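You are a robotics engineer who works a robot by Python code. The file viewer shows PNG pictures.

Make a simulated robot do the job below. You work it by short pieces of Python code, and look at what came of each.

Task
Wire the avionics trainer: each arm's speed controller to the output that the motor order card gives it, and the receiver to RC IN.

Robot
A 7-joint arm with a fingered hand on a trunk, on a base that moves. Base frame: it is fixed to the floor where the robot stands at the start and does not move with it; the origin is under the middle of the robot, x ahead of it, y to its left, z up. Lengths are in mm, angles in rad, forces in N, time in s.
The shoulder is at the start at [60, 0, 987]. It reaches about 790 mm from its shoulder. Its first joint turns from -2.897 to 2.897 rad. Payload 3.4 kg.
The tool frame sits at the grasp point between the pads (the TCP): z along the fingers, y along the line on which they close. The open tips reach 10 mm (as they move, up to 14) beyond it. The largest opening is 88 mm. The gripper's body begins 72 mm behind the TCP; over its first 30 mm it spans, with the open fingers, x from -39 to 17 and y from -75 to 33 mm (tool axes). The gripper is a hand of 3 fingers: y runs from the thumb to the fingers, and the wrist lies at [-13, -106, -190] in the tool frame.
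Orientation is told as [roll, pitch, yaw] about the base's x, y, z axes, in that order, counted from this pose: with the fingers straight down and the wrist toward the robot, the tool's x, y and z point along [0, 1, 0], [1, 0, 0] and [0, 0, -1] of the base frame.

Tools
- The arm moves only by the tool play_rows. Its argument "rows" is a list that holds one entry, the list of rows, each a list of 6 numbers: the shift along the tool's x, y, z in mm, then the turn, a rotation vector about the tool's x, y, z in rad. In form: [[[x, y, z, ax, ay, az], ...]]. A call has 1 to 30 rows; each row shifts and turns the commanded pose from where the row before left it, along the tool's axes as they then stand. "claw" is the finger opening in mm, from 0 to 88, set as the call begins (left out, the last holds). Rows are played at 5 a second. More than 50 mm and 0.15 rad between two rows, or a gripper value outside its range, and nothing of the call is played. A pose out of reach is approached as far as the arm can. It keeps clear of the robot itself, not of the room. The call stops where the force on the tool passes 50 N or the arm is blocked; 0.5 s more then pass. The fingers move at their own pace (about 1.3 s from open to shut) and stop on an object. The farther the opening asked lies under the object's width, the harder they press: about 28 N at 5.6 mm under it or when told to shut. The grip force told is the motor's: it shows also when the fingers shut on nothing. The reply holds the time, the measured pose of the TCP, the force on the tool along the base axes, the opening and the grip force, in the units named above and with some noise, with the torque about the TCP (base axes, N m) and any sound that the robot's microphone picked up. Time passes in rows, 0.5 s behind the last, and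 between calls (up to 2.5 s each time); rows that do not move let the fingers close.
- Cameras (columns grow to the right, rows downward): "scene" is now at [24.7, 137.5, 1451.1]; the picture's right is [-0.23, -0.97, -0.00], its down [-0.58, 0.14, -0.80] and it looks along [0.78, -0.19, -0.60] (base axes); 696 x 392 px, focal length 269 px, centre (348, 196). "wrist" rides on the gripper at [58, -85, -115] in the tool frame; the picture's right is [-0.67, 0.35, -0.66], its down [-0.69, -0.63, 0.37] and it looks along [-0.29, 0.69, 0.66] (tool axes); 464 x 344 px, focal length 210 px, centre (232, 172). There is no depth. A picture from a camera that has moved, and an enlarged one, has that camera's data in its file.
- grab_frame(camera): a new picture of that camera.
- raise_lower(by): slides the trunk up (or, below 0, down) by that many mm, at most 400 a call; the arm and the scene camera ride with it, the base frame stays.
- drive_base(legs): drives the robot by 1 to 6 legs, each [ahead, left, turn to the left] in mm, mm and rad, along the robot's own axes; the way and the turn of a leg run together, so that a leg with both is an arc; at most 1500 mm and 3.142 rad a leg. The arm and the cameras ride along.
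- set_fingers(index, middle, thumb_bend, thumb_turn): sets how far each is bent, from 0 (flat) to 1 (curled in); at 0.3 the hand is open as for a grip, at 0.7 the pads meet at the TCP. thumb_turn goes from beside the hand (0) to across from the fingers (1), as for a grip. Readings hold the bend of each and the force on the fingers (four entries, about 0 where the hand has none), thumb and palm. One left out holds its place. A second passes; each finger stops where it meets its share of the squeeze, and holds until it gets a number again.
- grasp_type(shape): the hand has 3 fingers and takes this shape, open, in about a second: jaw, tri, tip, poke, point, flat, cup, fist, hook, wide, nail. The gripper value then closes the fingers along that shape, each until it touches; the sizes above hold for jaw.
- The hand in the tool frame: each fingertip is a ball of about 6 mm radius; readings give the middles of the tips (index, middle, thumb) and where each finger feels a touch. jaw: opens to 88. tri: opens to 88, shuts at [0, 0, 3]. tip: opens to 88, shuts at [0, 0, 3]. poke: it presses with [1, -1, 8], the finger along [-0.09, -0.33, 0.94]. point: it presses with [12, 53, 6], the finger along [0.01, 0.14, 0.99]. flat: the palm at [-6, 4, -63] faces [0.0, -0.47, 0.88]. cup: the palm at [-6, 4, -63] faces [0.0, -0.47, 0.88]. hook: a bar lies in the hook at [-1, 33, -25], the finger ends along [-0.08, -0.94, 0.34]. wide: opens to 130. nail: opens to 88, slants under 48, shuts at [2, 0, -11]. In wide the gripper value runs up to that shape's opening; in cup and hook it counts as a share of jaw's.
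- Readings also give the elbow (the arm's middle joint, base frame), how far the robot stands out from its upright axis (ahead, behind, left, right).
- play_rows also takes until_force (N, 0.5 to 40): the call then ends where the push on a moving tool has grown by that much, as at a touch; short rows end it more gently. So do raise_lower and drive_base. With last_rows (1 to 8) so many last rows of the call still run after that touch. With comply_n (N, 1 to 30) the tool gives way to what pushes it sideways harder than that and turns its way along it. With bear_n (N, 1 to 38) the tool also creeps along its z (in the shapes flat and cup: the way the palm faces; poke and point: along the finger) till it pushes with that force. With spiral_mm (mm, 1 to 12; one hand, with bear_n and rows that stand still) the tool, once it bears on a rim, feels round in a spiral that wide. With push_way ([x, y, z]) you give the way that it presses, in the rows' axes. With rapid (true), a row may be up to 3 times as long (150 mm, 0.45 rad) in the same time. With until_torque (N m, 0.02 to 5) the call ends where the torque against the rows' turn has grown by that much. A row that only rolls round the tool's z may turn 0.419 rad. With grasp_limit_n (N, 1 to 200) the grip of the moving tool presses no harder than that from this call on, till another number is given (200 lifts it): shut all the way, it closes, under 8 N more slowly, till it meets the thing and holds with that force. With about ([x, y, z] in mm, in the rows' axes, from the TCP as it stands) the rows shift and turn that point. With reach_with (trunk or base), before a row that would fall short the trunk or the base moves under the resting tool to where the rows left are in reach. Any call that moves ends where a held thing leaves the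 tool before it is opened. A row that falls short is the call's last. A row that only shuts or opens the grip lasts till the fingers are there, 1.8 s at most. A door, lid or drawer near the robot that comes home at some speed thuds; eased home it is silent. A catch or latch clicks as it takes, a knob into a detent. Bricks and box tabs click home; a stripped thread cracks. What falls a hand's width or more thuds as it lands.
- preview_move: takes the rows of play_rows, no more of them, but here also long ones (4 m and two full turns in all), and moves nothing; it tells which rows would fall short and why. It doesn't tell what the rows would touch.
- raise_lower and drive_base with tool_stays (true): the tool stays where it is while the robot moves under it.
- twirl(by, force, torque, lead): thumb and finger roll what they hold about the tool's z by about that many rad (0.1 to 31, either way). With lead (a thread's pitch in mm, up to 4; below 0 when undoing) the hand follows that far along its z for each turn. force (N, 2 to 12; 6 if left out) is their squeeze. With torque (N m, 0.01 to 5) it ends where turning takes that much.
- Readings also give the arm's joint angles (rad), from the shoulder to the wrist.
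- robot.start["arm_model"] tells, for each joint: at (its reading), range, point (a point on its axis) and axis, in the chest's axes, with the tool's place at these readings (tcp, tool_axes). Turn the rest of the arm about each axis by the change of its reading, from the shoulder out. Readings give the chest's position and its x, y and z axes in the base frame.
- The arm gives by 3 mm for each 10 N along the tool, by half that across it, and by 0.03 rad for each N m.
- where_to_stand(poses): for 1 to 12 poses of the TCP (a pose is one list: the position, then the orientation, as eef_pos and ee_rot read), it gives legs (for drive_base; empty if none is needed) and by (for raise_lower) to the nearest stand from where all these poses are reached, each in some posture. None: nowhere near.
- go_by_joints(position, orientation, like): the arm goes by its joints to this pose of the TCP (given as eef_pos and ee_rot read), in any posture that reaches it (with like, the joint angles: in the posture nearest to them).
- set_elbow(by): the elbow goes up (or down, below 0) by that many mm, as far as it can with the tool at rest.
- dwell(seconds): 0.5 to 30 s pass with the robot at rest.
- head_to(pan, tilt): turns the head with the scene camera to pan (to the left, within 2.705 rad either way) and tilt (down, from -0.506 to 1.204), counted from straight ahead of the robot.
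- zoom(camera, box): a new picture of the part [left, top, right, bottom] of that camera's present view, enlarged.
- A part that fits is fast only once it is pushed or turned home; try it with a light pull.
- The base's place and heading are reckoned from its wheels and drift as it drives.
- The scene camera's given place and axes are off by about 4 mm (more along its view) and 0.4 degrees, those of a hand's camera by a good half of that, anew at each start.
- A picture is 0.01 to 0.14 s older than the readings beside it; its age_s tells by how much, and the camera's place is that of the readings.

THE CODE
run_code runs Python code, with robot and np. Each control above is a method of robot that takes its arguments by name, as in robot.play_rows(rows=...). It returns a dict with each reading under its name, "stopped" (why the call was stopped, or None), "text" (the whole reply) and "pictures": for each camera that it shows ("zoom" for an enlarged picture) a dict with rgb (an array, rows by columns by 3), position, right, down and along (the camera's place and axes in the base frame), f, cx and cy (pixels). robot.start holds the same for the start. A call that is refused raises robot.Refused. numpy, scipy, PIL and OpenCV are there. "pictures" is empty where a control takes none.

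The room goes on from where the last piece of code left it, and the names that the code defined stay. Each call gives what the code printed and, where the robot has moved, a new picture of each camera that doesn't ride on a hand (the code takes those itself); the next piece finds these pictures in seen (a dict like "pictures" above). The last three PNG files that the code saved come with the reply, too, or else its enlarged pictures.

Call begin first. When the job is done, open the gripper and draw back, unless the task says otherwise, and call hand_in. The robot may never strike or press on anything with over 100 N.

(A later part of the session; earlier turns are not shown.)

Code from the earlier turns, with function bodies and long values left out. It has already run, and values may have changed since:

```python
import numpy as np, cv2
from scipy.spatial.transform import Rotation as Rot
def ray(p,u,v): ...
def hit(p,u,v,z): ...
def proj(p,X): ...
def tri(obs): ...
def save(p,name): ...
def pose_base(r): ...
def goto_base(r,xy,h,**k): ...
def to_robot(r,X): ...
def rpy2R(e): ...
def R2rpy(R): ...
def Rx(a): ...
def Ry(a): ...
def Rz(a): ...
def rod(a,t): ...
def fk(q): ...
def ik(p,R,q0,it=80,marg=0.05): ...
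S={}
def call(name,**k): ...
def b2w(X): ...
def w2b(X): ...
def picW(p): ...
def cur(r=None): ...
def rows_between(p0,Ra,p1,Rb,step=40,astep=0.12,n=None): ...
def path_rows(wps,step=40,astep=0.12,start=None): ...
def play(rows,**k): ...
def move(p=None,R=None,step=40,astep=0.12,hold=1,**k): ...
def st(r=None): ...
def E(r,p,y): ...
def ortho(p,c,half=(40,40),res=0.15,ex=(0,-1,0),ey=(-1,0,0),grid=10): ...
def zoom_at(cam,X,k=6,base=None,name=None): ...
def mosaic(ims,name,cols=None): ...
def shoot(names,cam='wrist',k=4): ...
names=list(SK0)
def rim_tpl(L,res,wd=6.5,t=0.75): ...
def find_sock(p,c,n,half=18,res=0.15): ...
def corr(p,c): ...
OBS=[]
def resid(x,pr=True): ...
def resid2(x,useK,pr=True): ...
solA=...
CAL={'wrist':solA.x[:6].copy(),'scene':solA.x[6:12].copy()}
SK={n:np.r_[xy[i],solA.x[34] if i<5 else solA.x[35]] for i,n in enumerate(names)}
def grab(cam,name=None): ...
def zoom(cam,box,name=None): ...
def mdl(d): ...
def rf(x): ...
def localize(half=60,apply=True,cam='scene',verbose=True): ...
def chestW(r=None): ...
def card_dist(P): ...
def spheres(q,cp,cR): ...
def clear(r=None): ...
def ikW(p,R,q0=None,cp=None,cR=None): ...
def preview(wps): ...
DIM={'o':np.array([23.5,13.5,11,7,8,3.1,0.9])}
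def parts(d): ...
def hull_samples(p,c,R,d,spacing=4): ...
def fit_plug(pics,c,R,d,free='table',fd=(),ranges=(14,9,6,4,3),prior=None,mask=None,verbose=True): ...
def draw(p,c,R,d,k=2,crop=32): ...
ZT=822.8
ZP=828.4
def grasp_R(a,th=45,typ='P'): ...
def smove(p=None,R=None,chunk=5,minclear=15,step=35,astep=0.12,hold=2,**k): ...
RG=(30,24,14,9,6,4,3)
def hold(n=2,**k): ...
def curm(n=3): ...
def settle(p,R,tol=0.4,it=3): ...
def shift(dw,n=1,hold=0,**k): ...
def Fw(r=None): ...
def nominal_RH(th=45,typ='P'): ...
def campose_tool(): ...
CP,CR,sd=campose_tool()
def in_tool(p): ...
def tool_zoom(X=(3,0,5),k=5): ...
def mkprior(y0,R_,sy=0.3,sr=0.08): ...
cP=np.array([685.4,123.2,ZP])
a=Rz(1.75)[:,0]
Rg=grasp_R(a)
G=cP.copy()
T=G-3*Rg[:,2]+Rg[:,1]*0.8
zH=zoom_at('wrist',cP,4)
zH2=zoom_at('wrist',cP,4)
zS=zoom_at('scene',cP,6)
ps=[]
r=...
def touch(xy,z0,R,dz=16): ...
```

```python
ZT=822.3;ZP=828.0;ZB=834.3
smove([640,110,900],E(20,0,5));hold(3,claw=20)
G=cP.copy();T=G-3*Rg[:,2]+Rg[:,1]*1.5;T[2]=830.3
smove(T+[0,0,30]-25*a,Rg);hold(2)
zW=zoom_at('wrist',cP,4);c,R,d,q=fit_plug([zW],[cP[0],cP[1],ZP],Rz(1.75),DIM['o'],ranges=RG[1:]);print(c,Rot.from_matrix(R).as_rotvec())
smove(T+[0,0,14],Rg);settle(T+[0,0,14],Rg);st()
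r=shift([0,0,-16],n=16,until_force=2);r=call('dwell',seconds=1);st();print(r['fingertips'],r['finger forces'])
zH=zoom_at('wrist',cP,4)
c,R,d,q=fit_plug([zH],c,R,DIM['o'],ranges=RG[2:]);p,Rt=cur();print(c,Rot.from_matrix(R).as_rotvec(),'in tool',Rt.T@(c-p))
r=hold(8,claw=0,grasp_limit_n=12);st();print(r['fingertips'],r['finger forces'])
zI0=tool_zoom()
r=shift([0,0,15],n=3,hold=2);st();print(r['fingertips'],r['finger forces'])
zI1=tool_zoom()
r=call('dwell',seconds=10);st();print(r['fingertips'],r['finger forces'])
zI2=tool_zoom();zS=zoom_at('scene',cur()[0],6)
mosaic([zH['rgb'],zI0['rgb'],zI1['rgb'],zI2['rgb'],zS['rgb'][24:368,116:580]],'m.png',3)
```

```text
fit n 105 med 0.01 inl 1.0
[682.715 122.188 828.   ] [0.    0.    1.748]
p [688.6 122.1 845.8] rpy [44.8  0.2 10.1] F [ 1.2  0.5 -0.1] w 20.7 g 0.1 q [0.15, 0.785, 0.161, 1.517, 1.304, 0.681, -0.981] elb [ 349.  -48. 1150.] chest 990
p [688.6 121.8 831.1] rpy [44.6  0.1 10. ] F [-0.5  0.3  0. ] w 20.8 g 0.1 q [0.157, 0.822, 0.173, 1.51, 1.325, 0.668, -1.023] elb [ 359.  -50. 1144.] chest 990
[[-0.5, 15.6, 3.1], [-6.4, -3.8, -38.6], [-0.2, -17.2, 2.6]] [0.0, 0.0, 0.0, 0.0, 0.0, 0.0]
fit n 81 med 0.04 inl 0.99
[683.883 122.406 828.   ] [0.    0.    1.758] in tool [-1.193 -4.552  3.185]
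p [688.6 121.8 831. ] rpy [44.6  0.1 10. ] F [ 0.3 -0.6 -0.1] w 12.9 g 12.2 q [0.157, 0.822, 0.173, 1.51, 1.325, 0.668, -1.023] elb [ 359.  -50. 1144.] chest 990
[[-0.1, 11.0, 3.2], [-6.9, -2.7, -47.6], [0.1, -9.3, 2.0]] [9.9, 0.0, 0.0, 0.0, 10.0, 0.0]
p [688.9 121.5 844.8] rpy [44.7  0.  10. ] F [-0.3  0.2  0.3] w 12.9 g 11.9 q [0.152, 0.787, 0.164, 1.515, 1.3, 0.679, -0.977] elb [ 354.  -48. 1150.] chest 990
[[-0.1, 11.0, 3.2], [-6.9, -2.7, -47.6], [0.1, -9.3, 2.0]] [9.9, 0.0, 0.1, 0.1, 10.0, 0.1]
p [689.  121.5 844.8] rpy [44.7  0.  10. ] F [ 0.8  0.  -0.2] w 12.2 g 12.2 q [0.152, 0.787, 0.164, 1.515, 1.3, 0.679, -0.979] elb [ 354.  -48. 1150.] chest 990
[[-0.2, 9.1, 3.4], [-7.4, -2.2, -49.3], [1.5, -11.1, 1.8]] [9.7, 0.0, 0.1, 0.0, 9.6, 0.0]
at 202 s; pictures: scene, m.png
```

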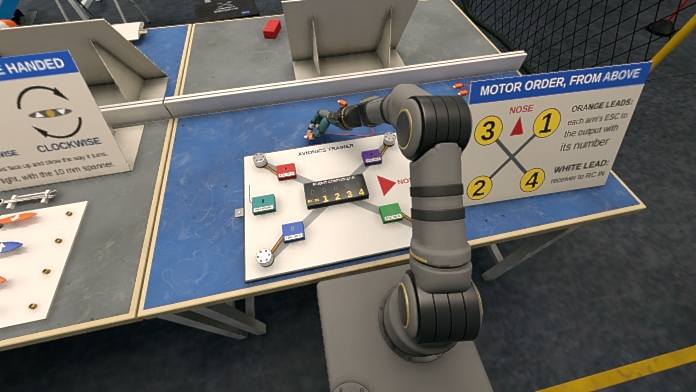

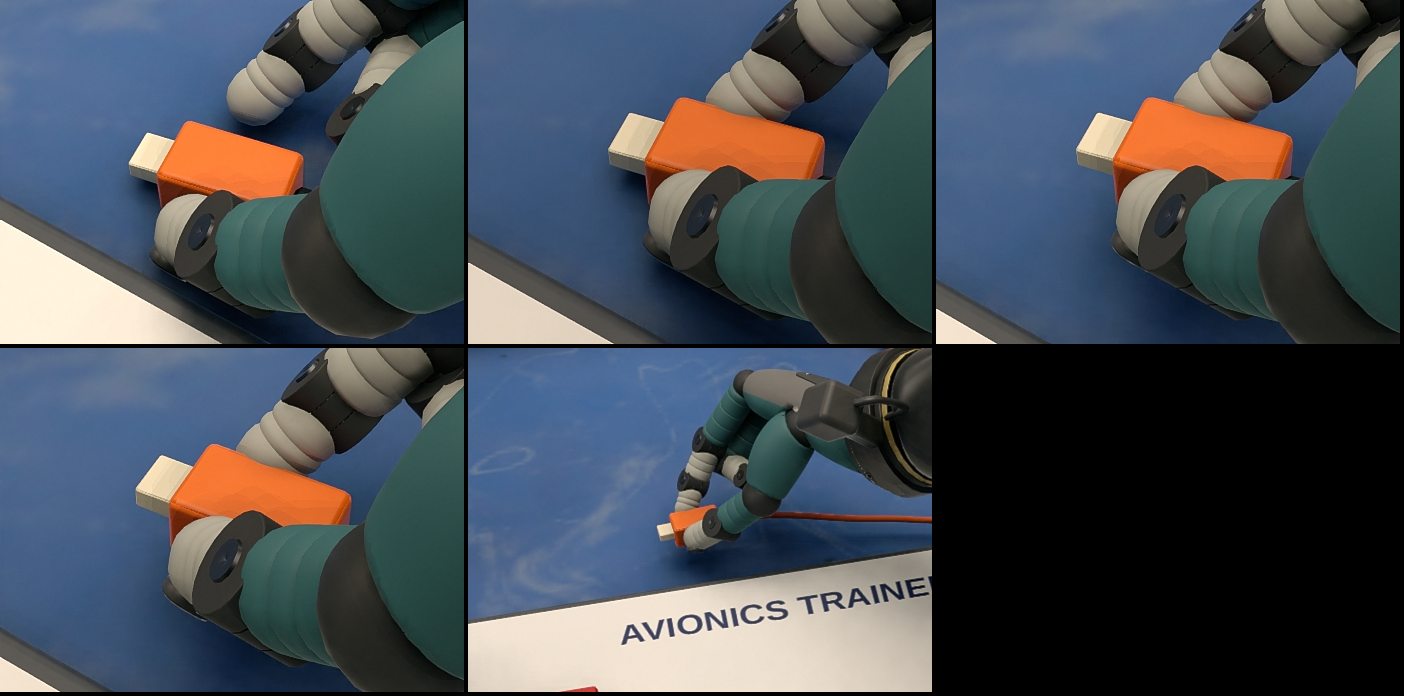

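```python
def inhand(z=None,init=None,th=45,typ='P',kind='o',verbose=False,ranges=RG[1:]):
    z=z or tool_zoom();RN=nominal_RH(th,typ);ft=np.array(S['r']['fingertips']);g_=(ft[0]+ft[2])/2
    c0,R_=init if init is not None else (g_,RN)
    c,R,d,q=fit_plug([in_tool(z)],c0,R_,DIM[kind],'free',ranges=ranges,prior=mkprior(g_[1],R_,0.5,0.2),verbose=verbose)
    print('inhand c',c.round(1),'grasp in plug',(R.T@(g_-c)).round(1),'rot(plug axes)',np.degrees(Rot.from_matrix(RN.T@R).as_rotvec()).round(1),'tips',ft[0],ft[2],'q',round(q,2))
    return c,R,z
ims=[]
h=None
for z in (zI0,zI1,zI2):
    h=inhand(z,h and h[:2]);ims.append(draw(in_tool(z),h[0],h[1],DIM['o']))
for i in range(5):
    call('dwell',seconds=4);h=inhand(None,h[:2]);print(S['r']['gripper_width'],S['r']['bend'],S['r']['finger forces'])
    if i%2==0: ims.append(draw(in_tool(h[2]),h[0],h[1],DIM['o']))
mosaic(ims,'m.png',3)
```

```text
inhand c [ 0.7  0.1 -0.8] grasp in plug [ 2.4  1.  -2.5] rot(plug axes) [2.5 1.  0.2] tips [-0.2  9.1  3.4] [  1.5 -11.1   1.8] q 0.05
inhand c [ 0.4  0.5 -0.3] grasp in plug [ 2.2  1.5 -1.9] rot(plug axes) [0.7 0.  0.6] tips [-0.2  9.1  3.4] [  1.5 -11.1   1.8] q 0.03
inhand c [ 1.  -0.3  0.4] grasp in plug [ 1.2  0.7 -1.9] rot(plug axes) [ 4.5 -1.8 -3.8] tips [-0.2  9.1  3.4] [  1.5 -11.1   1.8] q 0.03
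inhand c [ 1.6 -0.2  0.3] grasp in plug [ 1.6  0.7 -1.6] rot(plug axes) [ 1.8 -2.7 -2.1] tips [1.4 9.4 3.2] [  2.2 -11.1   1.9] q 0.03
13.0 [0.67, 1.0, 0.65, 1.0] [9.7, 0.1, 0.1, 0.1, 9.9, 0.1]
inhand c [1.5 0.1 0.4] grasp in plug [ 2.   0.5 -1.1] rot(plug axes) [ 1.1 -2.5 -1.8] tips [ 2.3 10.4  3.3] [  2.2 -11.1   1.9] q 0.03
12.5 [0.66, 1.0, 0.66, 1.0] [10.3, 0.1, 0.0, 0.0, 10.4, 0.0]
inhand c [1.3 0.2 0.5] grasp in plug [ 1.9  0.7 -1.2] rot(plug axes) [ 0.3 -2.5 -1. ] tips [ 2.3 10.4  3.3] [  1.5 -11.3   1.9] q 0.03
12.5 [0.66, 1.0, 0.66, 1.0] [10.4, 0.1, 0.0, 0.0, 10.4, 0.0]
inhand c [1.  1.5 0.2] grasp in plug [ 1.1 -0.9 -2.4] rot(plug axes) [29.  -3.2  5. ] tips [ 0.6 12.2  3.2] [ -0.2 -10.2   2.4] q 0.07
13.1 [0.66, 1.0, 0.65, 1.0] [10.7, 0.1, 0.0, 0.1, 10.6, 0.0]
inhand c [ 1.8  0.6 -0.8] grasp in plug [ 1.8 -0.5 -2.3] rot(plug axes) [31.  -4.9  5.1] tips [2.3 9.9 2.5] [  1.2 -10.5   1.5] q 0.06
13.1 [0.66, 1.0, 0.65, 1.0] [10.3, 0.1, 0.0, 0.0, 10.3, 0.1]
at 222 s; pictures: scene, m.png
```

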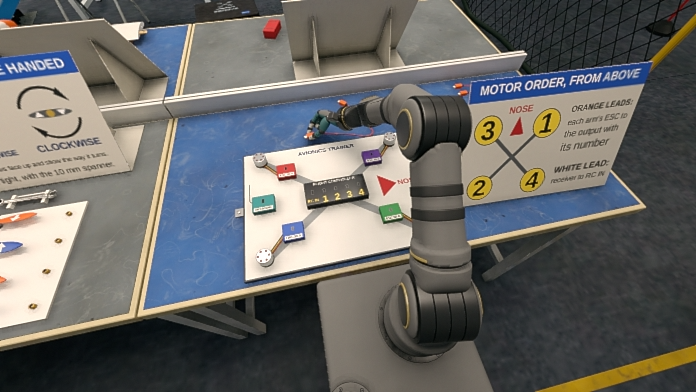

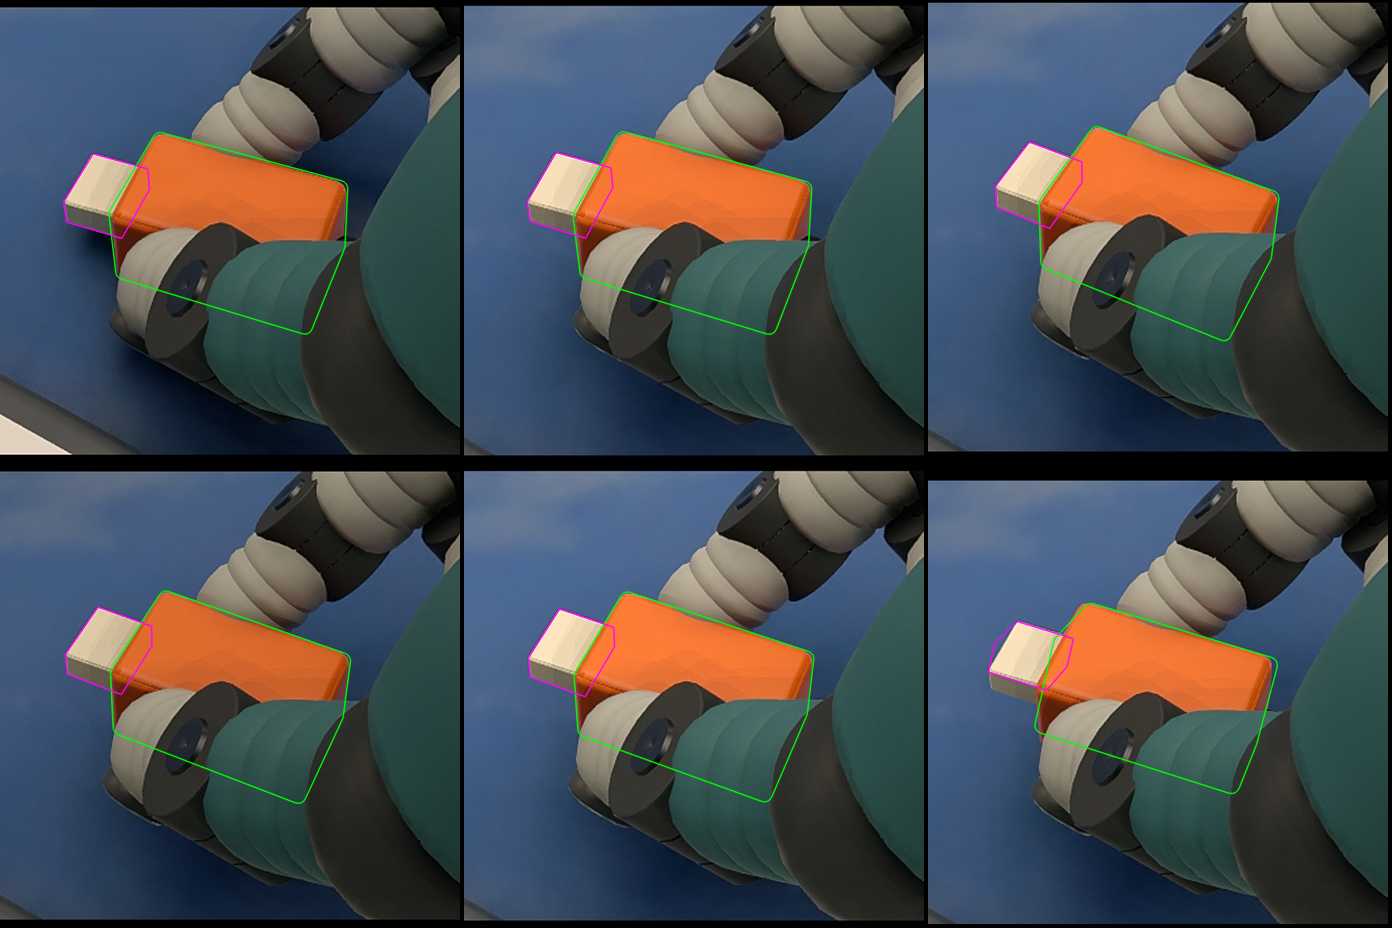

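```python
TM=np.zeros((344,464),np.uint8);cv2.fillPoly(TM,[np.array([(172,205),(183,172),(215,160),(255,156),(285,170),(348,168),(370,100),(395,30),(464,0),(464,344),(300,344),(165,270)])],1)
def inhand(z=None,init=None,th=45,typ='P',kind='o',verbose=False,ranges=(14,9,6,4,3),g_=np.array([.7,0,2.5])):
    z=z or tool_zoom();RN=nominal_RH(th,typ)
    c0,R_=init if init is not None else (np.array([.7,0,0]),RN)
    c,R,d,q=fit_plug([in_tool(z)],c0,R_,DIM[kind],'free',ranges=ranges,prior=lambda c,R:np.r_[(c[1]-g_[1])/0.3,Rot.from_matrix(RN.T@R).as_rotvec()/[.03,.1,.05]],mask=[TM],verbose=verbose)
    print('inhand c',c.round(1),'grasp in plug',(R.T@(g_-c)).round(1),'rot(plug axes)',np.degrees(Rot.from_matrix(RN.T@R).as_rotvec()).round(1),'q',round(q,2))
    return c,R,z
h=inhand()
smove([660,90,910],E(30,0,5),step=20,astep=0.08);h=inhand(None,h[:2])
smove([620,30,930],E(0,0,0),step=20,astep=0.08);h=inhand(None,h[:2])
smove([580,-25,915],E(-45,0,1.4),step=20,astep=0.08);h=inhand(None,h[:2]);st();print(clear())
zS=zoom_at('scene',cur()[0],3);zS6=zoom_at('scene',cur()[0]-[0,0,20],6);wH=grab('wrist')
mosaic([draw(in_tool(h[2]),h[0],h[1],DIM['o']),wH['rgb']],'m.png');mosaic([zS['rgb'],zS6['rgb']],'z.png')
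```

```text
inhand c [1.2 0.3 0.2] grasp in plug [ 1.2  0.2 -2.1] rot(plug axes) [-0.1 -2.4  0.9] q 0.02
inhand c [1.3 0.3 0.4] grasp in plug [ 1.   0.3 -1.9] rot(plug axes) [-0.7 -2.7  0.2] q 0.03
inhand c [1.3 0.2 0.5] grasp in plug [ 0.9  0.2 -1.9] rot(plug axes) [-0.3 -3.4 -0.1] q 0.03
inhand c [1.4 0.  0.5] grasp in plug [ 0.7  0.1 -2. ] rot(plug axes) [-1.1 -4.2  0.1] q 0.04
p [579.8 -24.4 915.8] rpy [-45.1   0.1   1.2] F [ 0.5 -0.1 -0.3] w 13.1 g 11.9 q [-1.096, 0.314, -0.808, 2.063, -1.133, 0.681, 0.93] elb [ 216.   56. 1230.] chest 990
(172, 22)
at 231 s; pictures: scene, m.png, z.png
```

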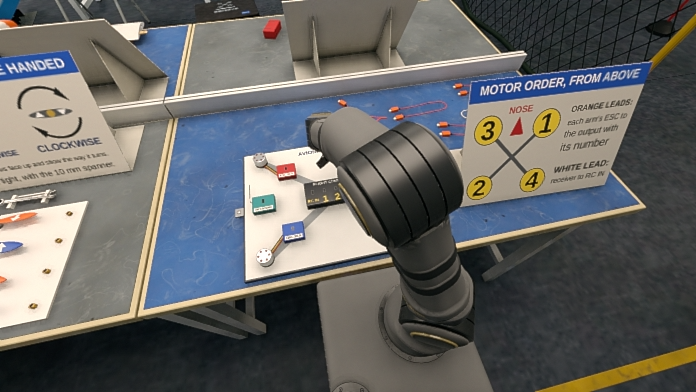

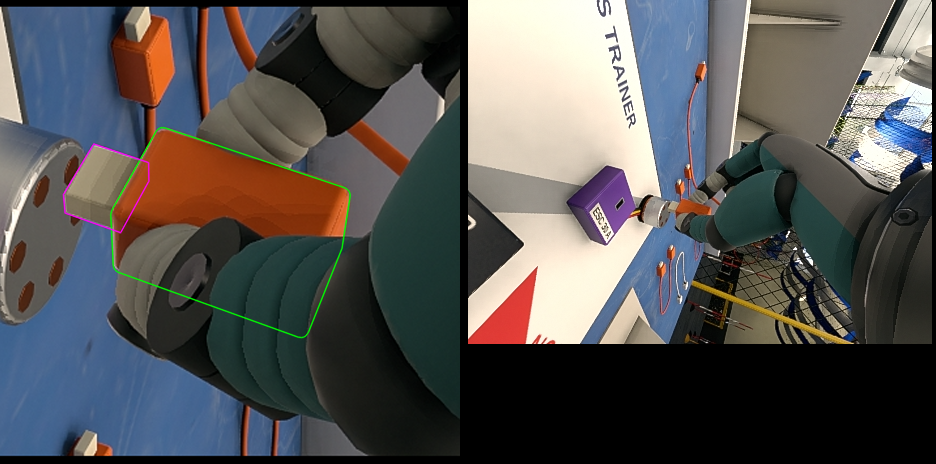

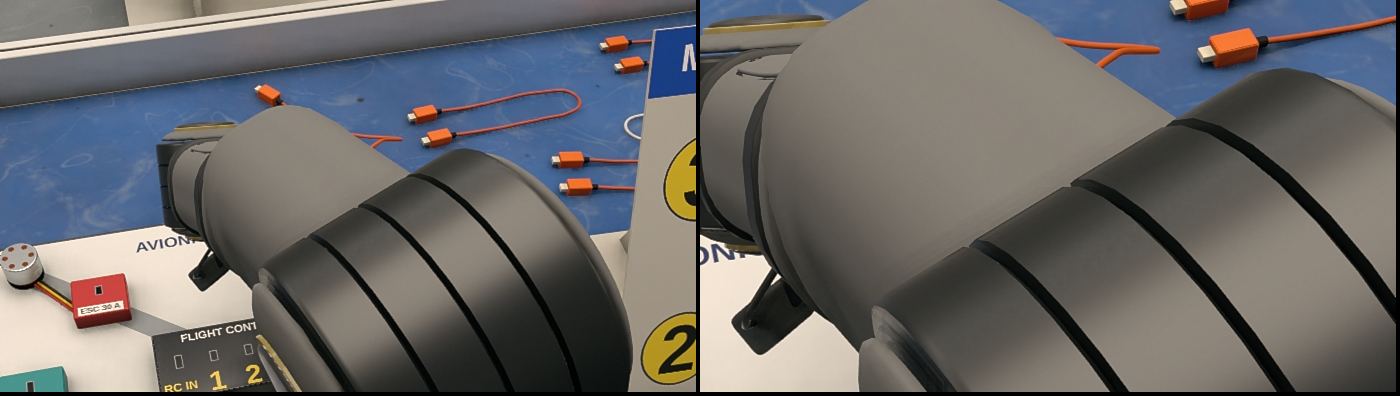

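```python
YAW=np.radians(1.35)
def plug_target(typ='P',flip=False): return Rz(YAW+(np.pi if flip else 0))@(E(-45,0,0)@nominal_RH(45,'P') if typ=='P' else E(45,0,0)@nominal_RH(45,'M'))
def tip_tool(h,kind='o'): d=DIM[kind];return h[0]+h[1][:,0]*(d[0]/2+d[3])
def ins_pose(h,X,hh,typ='P',kind='o'):
    R=plug_target(typ)@h[1].T;return np.array(X)+[0,0,hh]-R@tip_tool(h,kind),R
def sock_overlay(z,X,n,h=None,kind='o',k=2):
    im=cv2.resize(z['rgb'],None,fx=k,fy=k,interpolation=cv2.INTER_CUBIC);L=13.3 if n in('RC','rx') else 10.3
    P=np.array(X)+np.array([[L/2,3.25,0],[L/2,-3.25,0],[-L/2,-3.25,0],[-L/2,3.25,0]])@Rz(YAW).T
    cv2.polylines(im,[((proj(z,P)*k-.5)*16).astype(np.int32)],True,(0,255,255),1,cv2.LINE_AA,4)
    if h is not None:
        for Q,col in zip(parts(DIM[kind])[:2],[(0,255,0),(255,0,255)]):
            uv=proj(in_tool(z),h[0]+Q@h[1].T)*k-.5;cv2.polylines(im,[(cv2.convexHull(uv.astype(np.float32))*16).astype(np.int32)],True,col,1,cv2.LINE_AA,4)
    return im
print(plug_target())
P,R=ins_pose(h,SK['pur'],25);smove(P,R,step=15,astep=0.06);settle(P,R)
z=zoom_at('wrist',SK['pur'],5);X,s=find_sock(z,SK['pur'],'pur',12);print('sock h25',X-SK['pur'],s)
h=inhand(None,h[:2])
P,R=ins_pose(h,SK['pur'],8);smove(P,R,step=10,astep=0.06);settle(P,R);st()
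z2=zoom_at('wrist',SK['pur']+[0,0,8],4);X,s=find_sock(z2,SK['pur'],'pur',12);print('sock h8',X-SK['pur'],s)
h=inhand(None,h[:2]);p,R=cur();print('tip',p+R@tip_tool(h)-SK['pur'])
mosaic([sock_overlay(z,SK['pur'],'pur',k=1.5),sock_overlay(z2,SK['pur'],'pur',h,k=1.5)],'m.png')
```

```text
[[-0.    -1.    -0.024]
 [ 0.    -0.024  1.   ]
 [-1.     0.    -0.   ]]
sock h25 [-2.601  1.842  0.   ] 0.8909611105918884
inhand c [0.9 0.5 0.8] grasp in plug [ 1.   0.5 -1.4] rot(plug axes) [-1.1 -3.9  2.1] q 0.06
p [574.3 -32.6 877.6] rpy [-48.8  -2.2   0.1] F [-0.   1.   0.2] w 13.1 g 12.0 q [-1.126, 0.466, -0.831, 2.119, -1.265, 0.635, 1.19] elb [ 228.   89. 1215.] chest 990
sock h8 [-0.159 -2.83   0.   ] 0.7451754808425903
inhand c [1.2 0.4 1. ] grasp in plug [ 0.5  0.4 -1.5] rot(plug axes) [-0.7 -6.2  1.3] q 0.06
tip [-1.206  3.061  7.261]
at 242 s; pictures: scene, m.png
```

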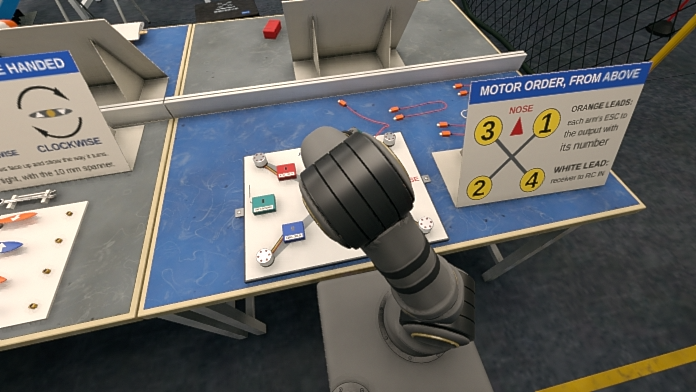

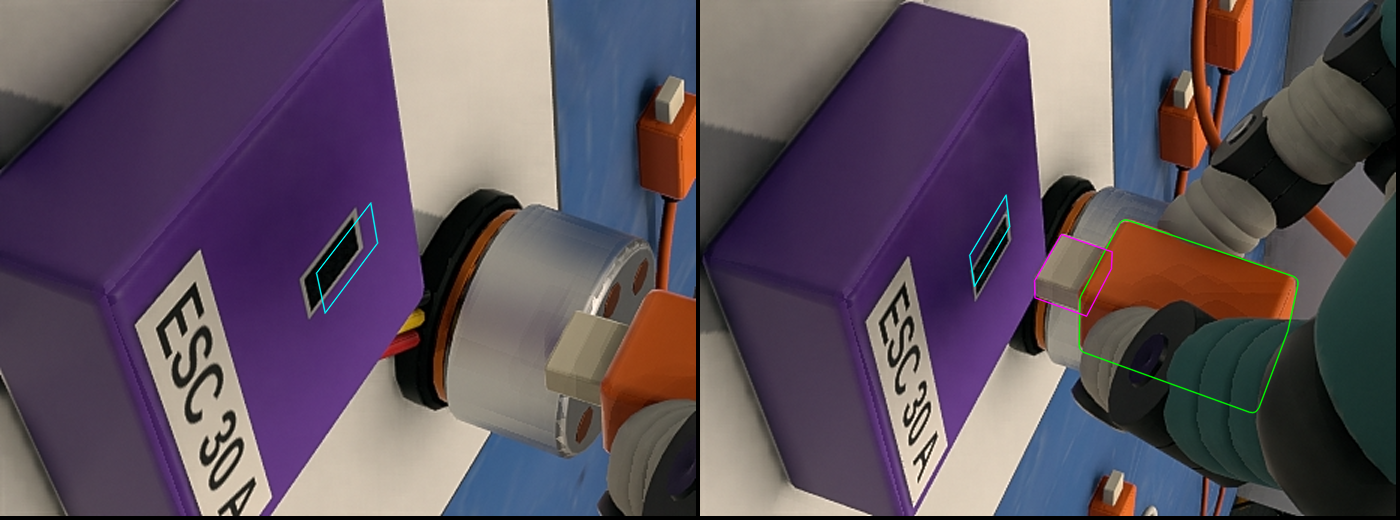

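```python
def rep(tag=''):
    p,R=cur();z=zoom_at('wrist',SK['pur']+[0,0,8],4);X,s=find_sock(z,SK['pur'],'pur',12);pc=z['position']-R@CP
    print(tag,'tip',(p+R@tip_tool(h)-SK['pur']).round(1),'picTCP-p',(pc-p).round(1),'sock',(X-SK['pur']).round(1),round(s,2),'q',S['r']['joint angles'],S['r']['chest position'])
for i in range(4): call('dwell',seconds=1);rep('dwell')
for i in range(4): hold(3);rep('hold')
```

```text
dwell tip [-1.2  3.2  7.3] picTCP-p [-1.3 -0.6  2. ] sock [-0.2 -2.9  0. ] 0.75 q [-1.126, 0.466, -0.831, 2.119, -1.265, 0.635, 1.19] [878.3, 754.0, 989.9]
dwell tip [-1.2  3.2  7.3] picTCP-p [-1.3 -0.6  2. ] sock [-0.2 -2.9  0. ] 0.75 q [-1.126, 0.466, -0.831, 2.119, -1.265, 0.635, 1.19] [878.3, 754.0, 989.9]
dwell tip [-1.2  3.2  7.3] picTCP-p [-1.3 -0.6  2. ] sock [-0.2 -2.9  0. ] 0.75 q [-1.126, 0.466, -0.831, 2.119, -1.265, 0.635, 1.19] [878.3, 754.0, 989.9]
dwell tip [-1.2  3.2  7.3] picTCP-p [-1.3 -0.6  2. ] sock [-0.2 -2.9  0. ] 0.74 q [-1.126, 0.466, -0.831, 2.119, -1.265, 0.635, 1.19] [878.3, 754.0, 989.9]
hold tip [-1.2  3.2  7.3] picTCP-p [-1.3 -0.6  2. ] sock [-0.2 -2.9  0. ] 0.75 q [-1.126, 0.466, -0.831, 2.119, -1.265, 0.635, 1.19] [878.3, 754.0, 989.9]
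hold tip [-1.2  3.2  7.3] picTCP-p [-1.3 -0.6  2. ] sock [-0.2 -2.9  0. ] 0.75 q [-1.126, 0.466, -0.831, 2.119, -1.265, 0.635, 1.19] [878.3, 754.0, 989.9]
hold tip [-1.2  3.2  7.3] picTCP-p [-1.3 -0.6  2. ] sock [-0.2 -2.9  0. ] 0.75 q [-1.126, 0.466, -0.831, 2.119, -1.265, 0.635, 1.19] [878.3, 754.0, 989.9]
hold tip [-1.2  3.2  7.3] picTCP-p [-1.3 -0.6  2. ] sock [-0.2 -2.9  0. ] 0.75 q [-1.126, 0.466, -0.831, 2.119, -1.265, 0.635, 1.19] [878.3, 754.0, 989.9]
at 249 s; pictures: scene, 486_zoom.png, 489_zoom.png, 492_zoom.png
```

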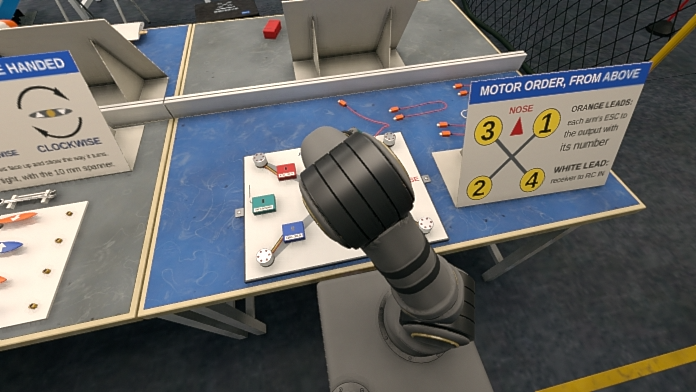

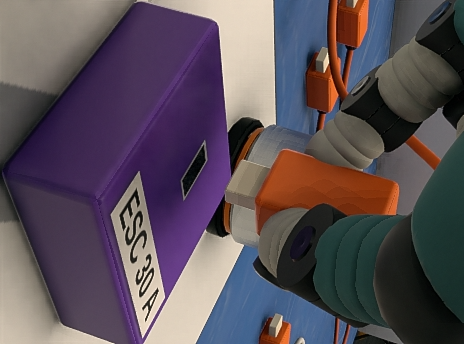

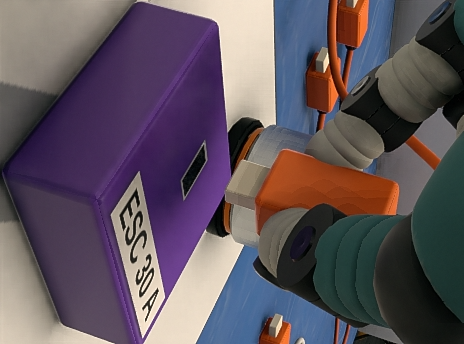

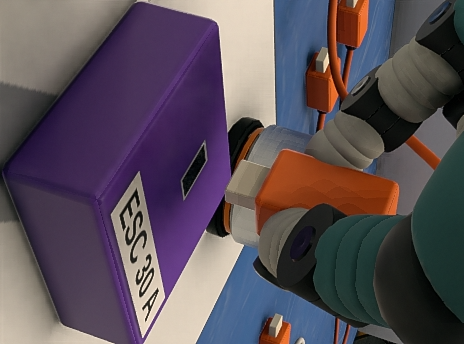

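```python
pv=solA.x[36:].reshape(-1,6)
def hp(im,res=0.15):
    g=im.astype(np.float32).min(2) if im.ndim==3 else im
    g=np.log(g+12);return cv2.GaussianBlur(g,(0,0),0.25/res)-cv2.GaussianBlur(g,(0,0),0.9/res)
def valid(p,c,half,res):
    q=dict(p);q['rgb']=np.full(p['rgb'].shape,255,np.uint8);return ortho(q,c,half,res,grid=0)[...,0]>250
REF={};ims=[]
HALF=(21,21);RES=0.15
for n in names:
    st_=[];vs=[]
    for vi,nn,p,uv,cam in OBS:
        if nn!=n or cam!='wrist':continue
        q=corr(corr(p,CAL['wrist']),pv[vi]);el=(q['position']-SK[n]);el=el[2]/np.linalg.norm(el)
        cc=SK[n]-[7,0,0];o=ortho(q,cc,(23,26),RES,grid=0).astype(float);o[~valid(q,cc,(23,26),RES)]=np.nan
        if el>0.6: st_.append(o)
    REF[n]=np.nan_to_num(np.nanmedian(st_,0)).astype(np.uint8);print(n,len(st_),end=' ');ims.append(cv2.resize(REF[n],None,fx=.85,fy=.85))
mosaic(ims,'m.png',5)
```

```text
RC 8 1 7 2 9 3 9 4 7 red 6 pur 4 grn 4 code43:17: RuntimeWarning: All-NaN slice encountered
  REF[n]=np.nan_to_num(np.nanmedian(st_,0)).astype(np.uint8);print(n,len(st_),end=' ');ims.append(cv2.resize(REF[n],None,fx=.85,fy=.85))
blu 5 rx 5
at 249 s; pictures: m.png
```

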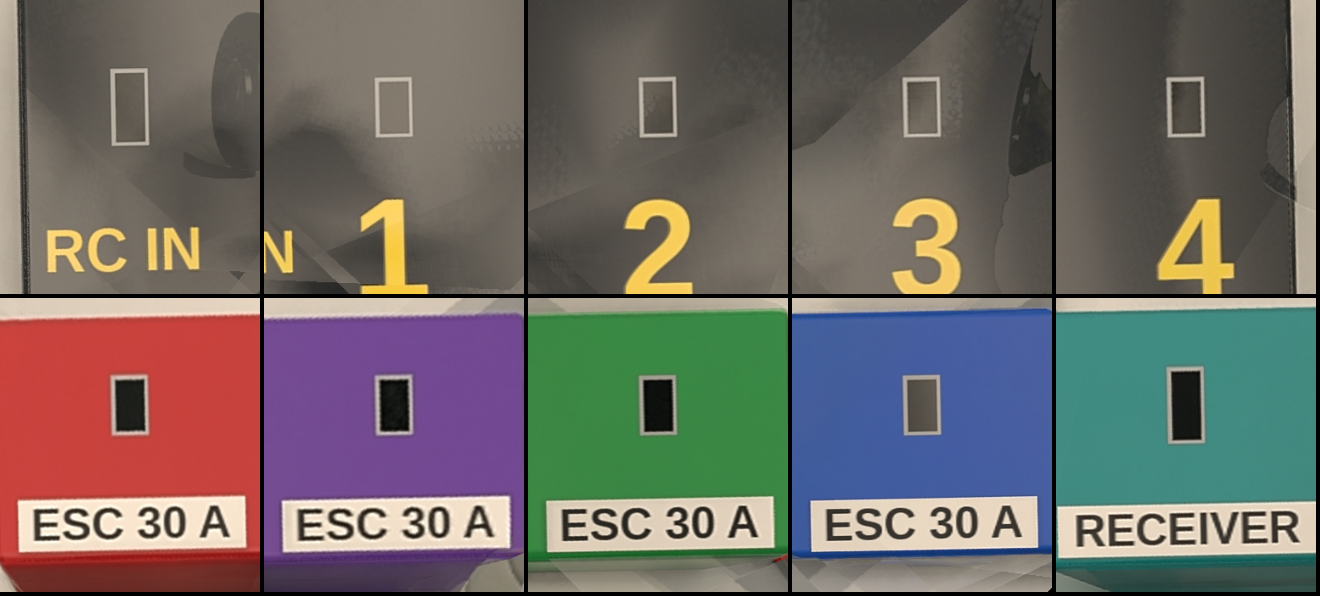

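```python
CP=np.array([58.,-85,-115])+CR@CAL['wrist'][3:];print(CP)
def gray(im,n): 
    im=im.astype(np.float32);return im[...,0] if n in '1 2 3 4 RC'.split() else im.min(2)
def ref_tpl(n):
    T=hp(gray(REF[n],n));H,Wd=T.shape;yy,xx=np.mgrid[:H,:Wd];X=-(yy+.5-H/2)*RES-7;Y=-(xx+.5-Wd/2)*RES
    L=13.3 if n in('RC','rx') else 10.3
    m1=(abs(X)<L/2+1.5)&(abs(Y)<4.8)
    m2=((X<-15)&(X>-31)&(abs(Y)<(16 if n=='RC' else 9))) if n in '1 2 3 4 RC'.split() else ((X<-15.5)&(X>-24.5)&(abs(Y)<19))
    t1=T*m1;t2=T*m2
    return (t1/np.linalg.norm(t1)).astype(np.float32),(t2/np.linalg.norm(t2)).astype(np.float32),m1.astype(np.float32),m2.astype(np.float32)
def sock3d(z,n,mg=9,dzs=np.arange(-4,4.01,0.25),c=None):
    t1,t2,m1,m2=ref_tpl(n);out=[];c=SK[n] if c is None else c
    for dz in dzs:
        o,dv=z['position'],c-z['position'];cc=c+dv*dz/dv[2]
        im=hp(gray(ortho(z,cc-[7,0,0],(23+mg,26+mg),RES,grid=0),n));sc=0
        for t,m in((t1,m1),(t2,m2)):
            sc=sc+cv2.matchTemplate(im,t,cv2.TM_CCORR)/np.sqrt(cv2.matchTemplate(im*im,m,cv2.TM_CCORR).clip(0)+1e-3)/2
        _,s,_,(x,y)=cv2.minMaxLoc(sc)
        def sub(a,b_,c_):
            d=a-2*b_+c_;return (0,0) if d==0 else (.5*(a-c_)/d,-.125*(a-c_)**2/d)
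        dx,ex=sub(*sc[y,x-1:x+2]) if 0<x<sc.shape[1]-1 else (0,0);dy,ey=sub(*sc[y-1:y+2,x]) if 0<y<sc.shape[0]-1 else (0,0)
        out.append(np.r_[cc+[-(y+dy-(sc.shape[0]-1)/2)*RES,-(x+dx-(sc.shape[1]-1)/2)*RES,0],s+ex+ey])
    out=np.array(out);w_=np.exp((out[:,3]-out[:,3].max())/0.004);return (out[:,:3]*w_[:,None]).sum(0)/w_.sum(),out[:,3].max()
def pic_pose(z):
    R=np.array([z['right'],z['down'],z['along']]).T@CR.T;return z['position']-R@CP,R
for zz in (z,z2):
    X,s=sock3d(zz,'pur');print(X-SK['pur'],s)
h=inhand(None,h[:2])
p,R=pic_pose(z2);print('tip - socket',p+R@tip_tool(h)-X,'plug rot',np.degrees(Rot.from_matrix(R@h[1]@plug_target().T).as_rotvec()))
```

```text
[  60.08   -87.135 -114.379]
[-1.48   0.201 -0.922] 0.9345266222953796
[-1.499 -0.855  0.815] 0.9607695937156677
inhand c [-1.7  0.2  1.8] grasp in plug [2.3 0.1 0.9] rot(plug axes) [ 0.7 -5.   2.7] q 0.04
tip - socket [-0.704  1.441  8.561] plug rot [ 1.097  0.508 -2.089]
at 249 s; pictures: 494_zoom.png
```

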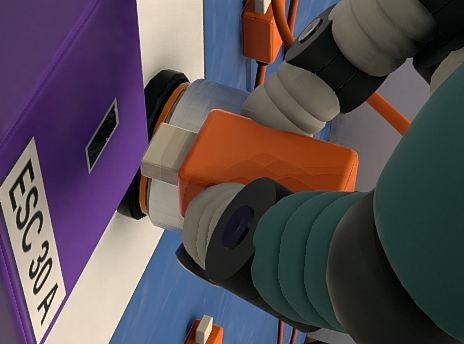

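```python
def measure(n,h,typ='P',kind='o',c=None):
    b_=grab('wrist');c=SK[n] if c is None else c;z=zoom_at('wrist',c-[9,0,0],4,b_);X,s=sock3d(z,n,c=c);p,R=pic_pose(z)
    e=p+R@tip_tool(h,kind)-X;er=Rot.from_matrix(R@h[1]@plug_target(typ).T).as_rotvec()
    print('  e',e.round(2),'rot',np.degrees(er).round(1),'s',round(s,2),'sock-map',(X-SK[n]).round(1))
    return e,er,s,z,X,p,R
def nudge(dw,dr,h,R,kind='o',n=None,holdn=3):
    t=tip_tool(h,kind);p0=np.zeros(3);R1=Rot.from_rotvec(dr).as_matrix()@R;p1=R@t+dw-R1@t
    return play(rows_between(p0,R,p1,R1,5,0.03,n)+[[0.]*6]*holdn)
def servo(n,h,hh,typ='P',kind='o',it=5,tol=0.35,rot=True):
    for i in range(it):
        e,er,s,z,X,p,R=measure(n,h,typ,kind)
        if s<0.6: raise RuntimeError('socket not seen')
        d=np.array([0,0,hh])-e
        if np.linalg.norm(d[:2])<tol and abs(d[2])<1.2 and (not rot or np.linalg.norm(er)<0.025):break
        if i==it-1:break
        nudge(d*(1 if i==0 else 0.8),-er if rot and np.linalg.norm(er)>0.015 else np.zeros(3),h,R,kind)
    return e,z,X
e,z,X=servo('pur',h,3.5)
h=inhand(None,h[:2]);e,er,s,z,X,p,R=measure('pur',h)
mosaic([sock_overlay(z,X,'pur',h,k=2)],'m.png');st()
```

```text
e [-0.72  1.52  8.55] rot [ 1.1  0.5 -2.1] s 0.95 sock-map [-1.5 -0.9  0.8]
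  e [-0.62  0.9   4.16] rot [ 0.3 -0.  -0. ] s 0.86 sock-map [-2.1 -0.8 -0.3]
  e [ 0.89 -0.64  3.44] rot [ 0.2 -0.1  0. ] s 0.88 sock-map [-2.2  0.1  0.5]
  e [ 0.26 -0.72  4.25] rot [ 0.2 -0.  -0. ] s 0.8 sock-map [-0.4  0.5 -1.3]
  e [-0.25  0.44  4.16] rot [ 0.3 -0.   0.1] s 0.87 sock-map [ 0.4 -0.7 -0.1]
inhand c [-1.6  0.2  1.7] grasp in plug [2.3 0.1 0.9] rot(plug axes) [ 0.  -3.7  1.7] q 0.05
  e [0.01 0.14 4.21] rot [-1.  -1.1  0.8] s 0.87 sock-map [ 0.4 -0.7 -0.1]
p [575.1 -34.7 873.4] rpy [-49.7  -2.7   2.2] F [ 0.5  0.7 -0.7] w 13.1 g 12.2 q [-1.148, 0.482, -0.852, 2.15, -1.347, 0.606, 1.262] elb [ 225.   94. 1209.] chest 990
at 253 s; pictures: scene, m.png
```

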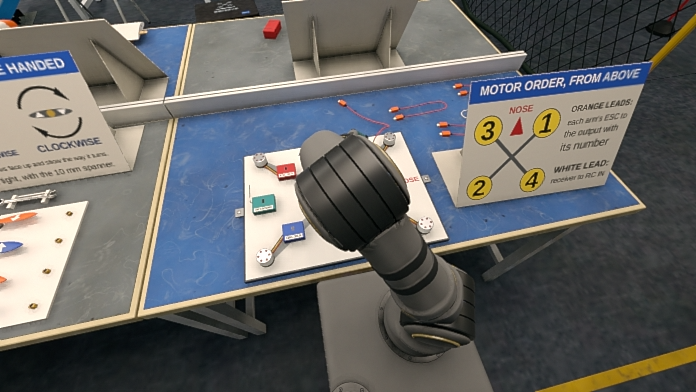

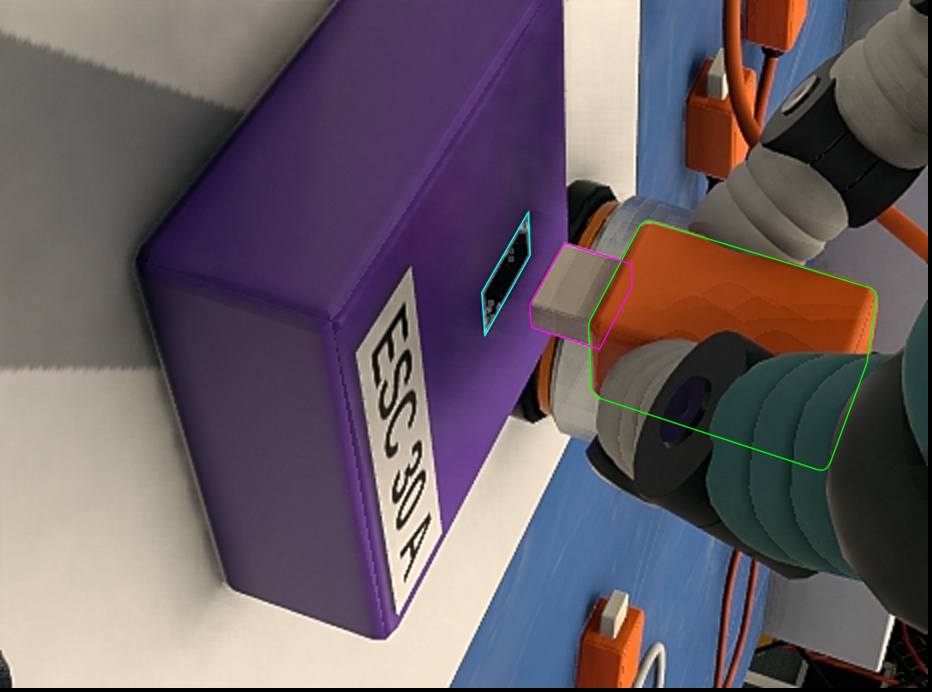

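```python
F0=Fw(call('dwell',seconds=1))
r=shift([0,0,-7],n=7,until_force=4);r=call('dwell',seconds=1);st();print(Fw()-F0,r['finger forces'],r['text'].split('\n')[-2:])
h2=inhand(None,h[:2]);e,er,s,z,X,p,R=measure('pur',h2)
mosaic([sock_overlay(z,X,'pur',h2,k=1.5),cv2.resize(z['rgb'],None,fx=1.5,fy=1.5)],'m.png')
```

```text
STOPPED play_rows stopped in row 7: the force on the tool changed by as much as was asked; the commanded pose now lies on the row's line, as far along as the tool got
p [575.2 -32.3 867.5] rpy [-49.7  -2.7   2.2] F [0.5 0.4 1.9] w 11.5 g 12.0 q [-1.147, 0.499, -0.845, 2.149, -1.349, 0.6, 1.281] elb [ 227.   99. 1209.] chest 990
[-0.051  1.746  1.8  ] [9.7, 0.1, 0.0, 0.1, 10.2, 0.0] ['head pan, tilt: [-0.201, 0.998]', 'stops so far: 1']
inhand c [-2.1  0.3  1.7] grasp in plug [2.6 0.2 1.3] rot(plug axes) [-2.4 -3.1 -0.2] q 0.06
  e [ 0.51  0.25 -0.44] rot [-1.6 -2.9  3.1] s 0.69 sock-map [-0.9 -0.6 -0.8]
at 257 s; pictures: scene, m.png
```

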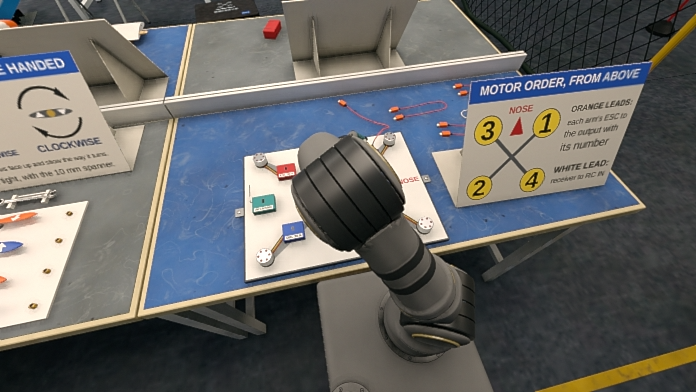

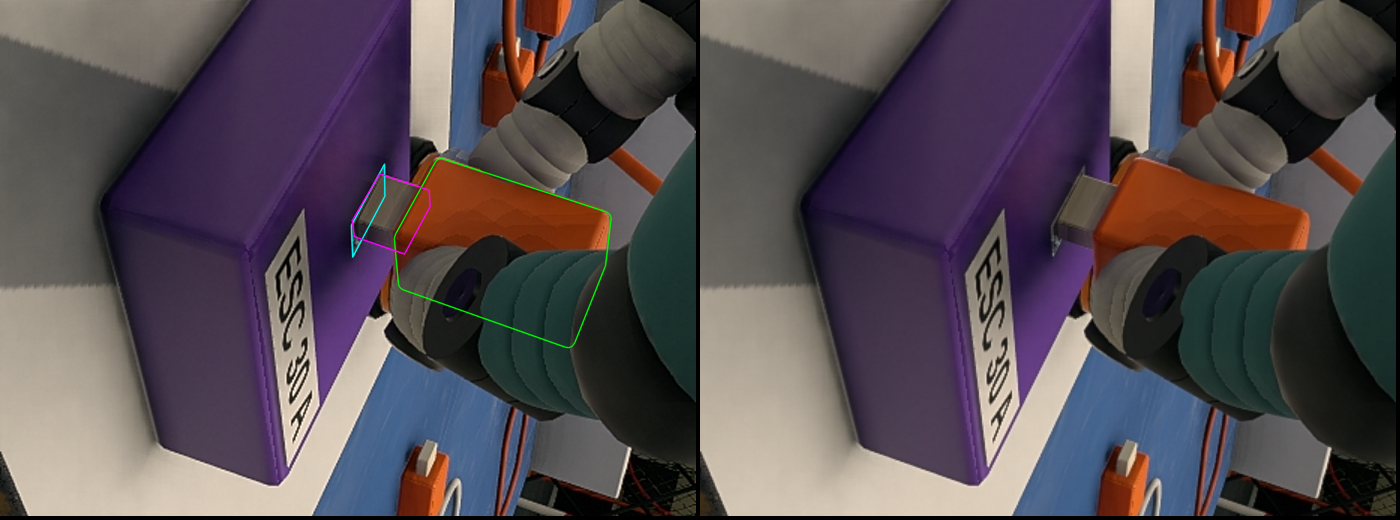

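```python
def down_way():
    p,R=cur();return [float(x) for x in R.T@[0,0,-1.]]
r=call('play_rows',rows=[[[0.]*6]*5],bear_n=10,spiral_mm=2,push_way=down_way());print(r['text']);st();print(Fw()-F0)
z=zoom_at('wrist',SK['pur']+[-5,0,8],4)
h2=inhand(None,h[:2]);p,R=pic_pose(z)
mosaic([sock_overlay(z,X,'pur',h2,k=1.5),cv2.resize(z['rgb'],None,fx=1.5,fy=1.5)],'m.png')
```

```text
STOPPED play_rows stopped in row 5: it sank and bears again, or is held from two sides; the commanded pose is now the measured one
clock: 264.9
eef_pos: [1053.8, 297.5, 863.6]
ee_rot: [-0.882, -0.058, -1.147]
force: [-0.2, 0.8, 4.5]
mean force: [0.32, 0.89, 5.4]
moment: [0.02, 0.06, 0.03]
gripper_width: 13.1
grasp_force: 11.9
shape: tip
bend: [0.65, 1.0, 0.66, 1.0]
finger forces: [9.8, 0.0, 0.0, 0.0, 10.5, 0.0]
fingertips: [[-0.3, 11.2, 2.8], [-7.4, -2.2, -49.3], [0.6, -9.7, 2.0]]
touch: [[-0.6, 8.6, 3.0], -, [0.1, -5.4, 2.0]]
joint angles: [-1.154, 0.527, -0.838, 2.152, -1.367, 0.607, 1.325]
elbow: [1049.2, 669.3, 1202.7]
joints allow a turn about the tool's z of: [2.967, -0.524]
the tool went since the first touch: [1.4, 1.7, -4.2]
trunk travel left (down, up): [-463.0, 127.0]
robot x, y, heading: [880.0, 748.4, -1.189]
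stands out: [521.0, 271.0, 273.0, 279.0]
chest position: [878.6, 753.6, 989.7]
chest axes: [[0.3738, -0.9275, 0.0007], [0.9275, 0.3738, -0.0009], [0.0006, 0.001, 1.0]]
head pan, tilt: [-0.201, 0.998]
stops so far: 1
stopped in row 5: it sank and bears again, or is held from two sides; the commanded pose is now the measured one
p [573.9 -31.3 863.6] rpy [-50.5  -3.3   2.3] F [-0.8  0.1  4.5] w 13.1 g 11.9 q [-1.154, 0.527, -0.838, 2.152, -1.367, 0.607, 1.325] elb [ 227.  103. 1203.] chest 990
[-1.371  1.415  4.4  ]
inhand c [-1.4  0.   1.3] grasp in plug [2.2 0.  0.8] rot(plug axes) [-0.2  5.4  0.5] q 0.03
at 265 s; pictures: scene, m.png
```

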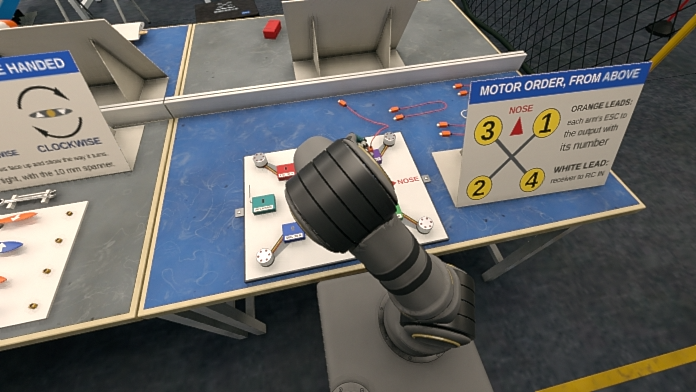

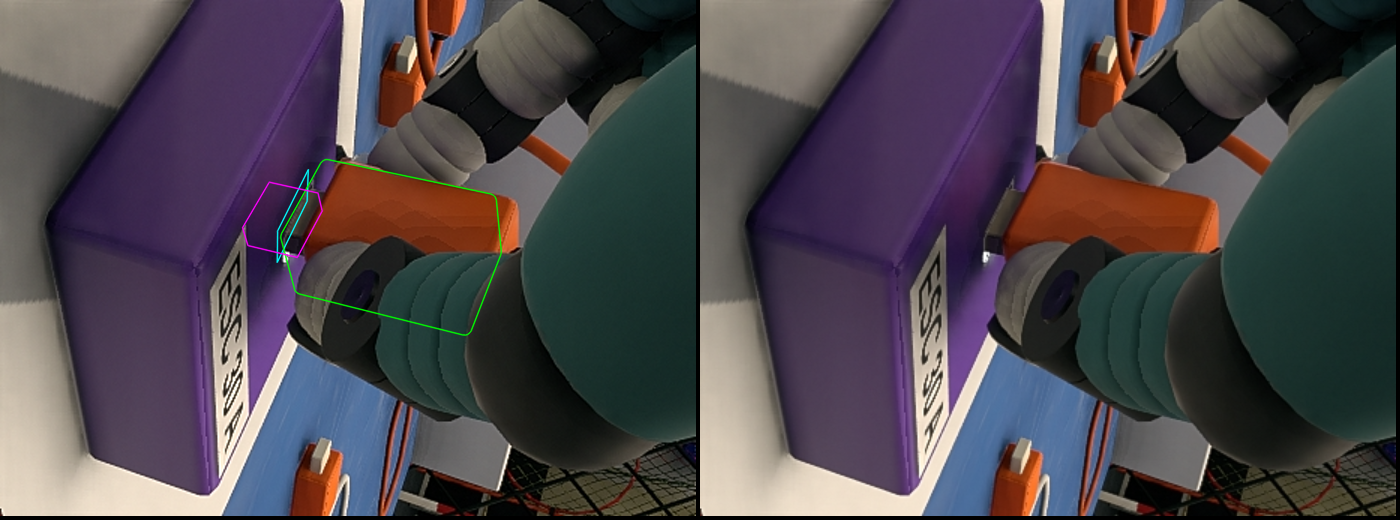

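```python
r=call('play_rows',rows=[[[0.]*6]*8],bear_n=15,push_way=down_way());print([l for l in r['text'].split('\n') if 'heard' in l or 'mean' in l or 'touch' in l]);st();print(Fw()-F0)
z=zoom_at('wrist',SK['pur']+[-5,0,8],4)
mosaic([cv2.resize(z['rgb'],None,fx=1.5,fy=1.5),cv2.resize(tool_zoom()['rgb'],None,fx=1.5,fy=1.5)],'m.png')
```

```text
['mean force: [-0.29, 1.19, 10.06]', 'touch: [[0.2, 7.9, 3.2], -, [-0.3, -6.3, 2.5]]']
p [573.8 -29.4 859.3] rpy [-50.6  -3.5   2.2] F [-1.6  0.  11.4] w 13.1 g 11.9 q [-1.15, 0.546, -0.833, 2.147, -1.368, 0.604, 1.344] elb [ 232.  106. 1200.] chest 990
[-2.169  1.305 11.3  ]
at 267 s; pictures: scene, m.png
```

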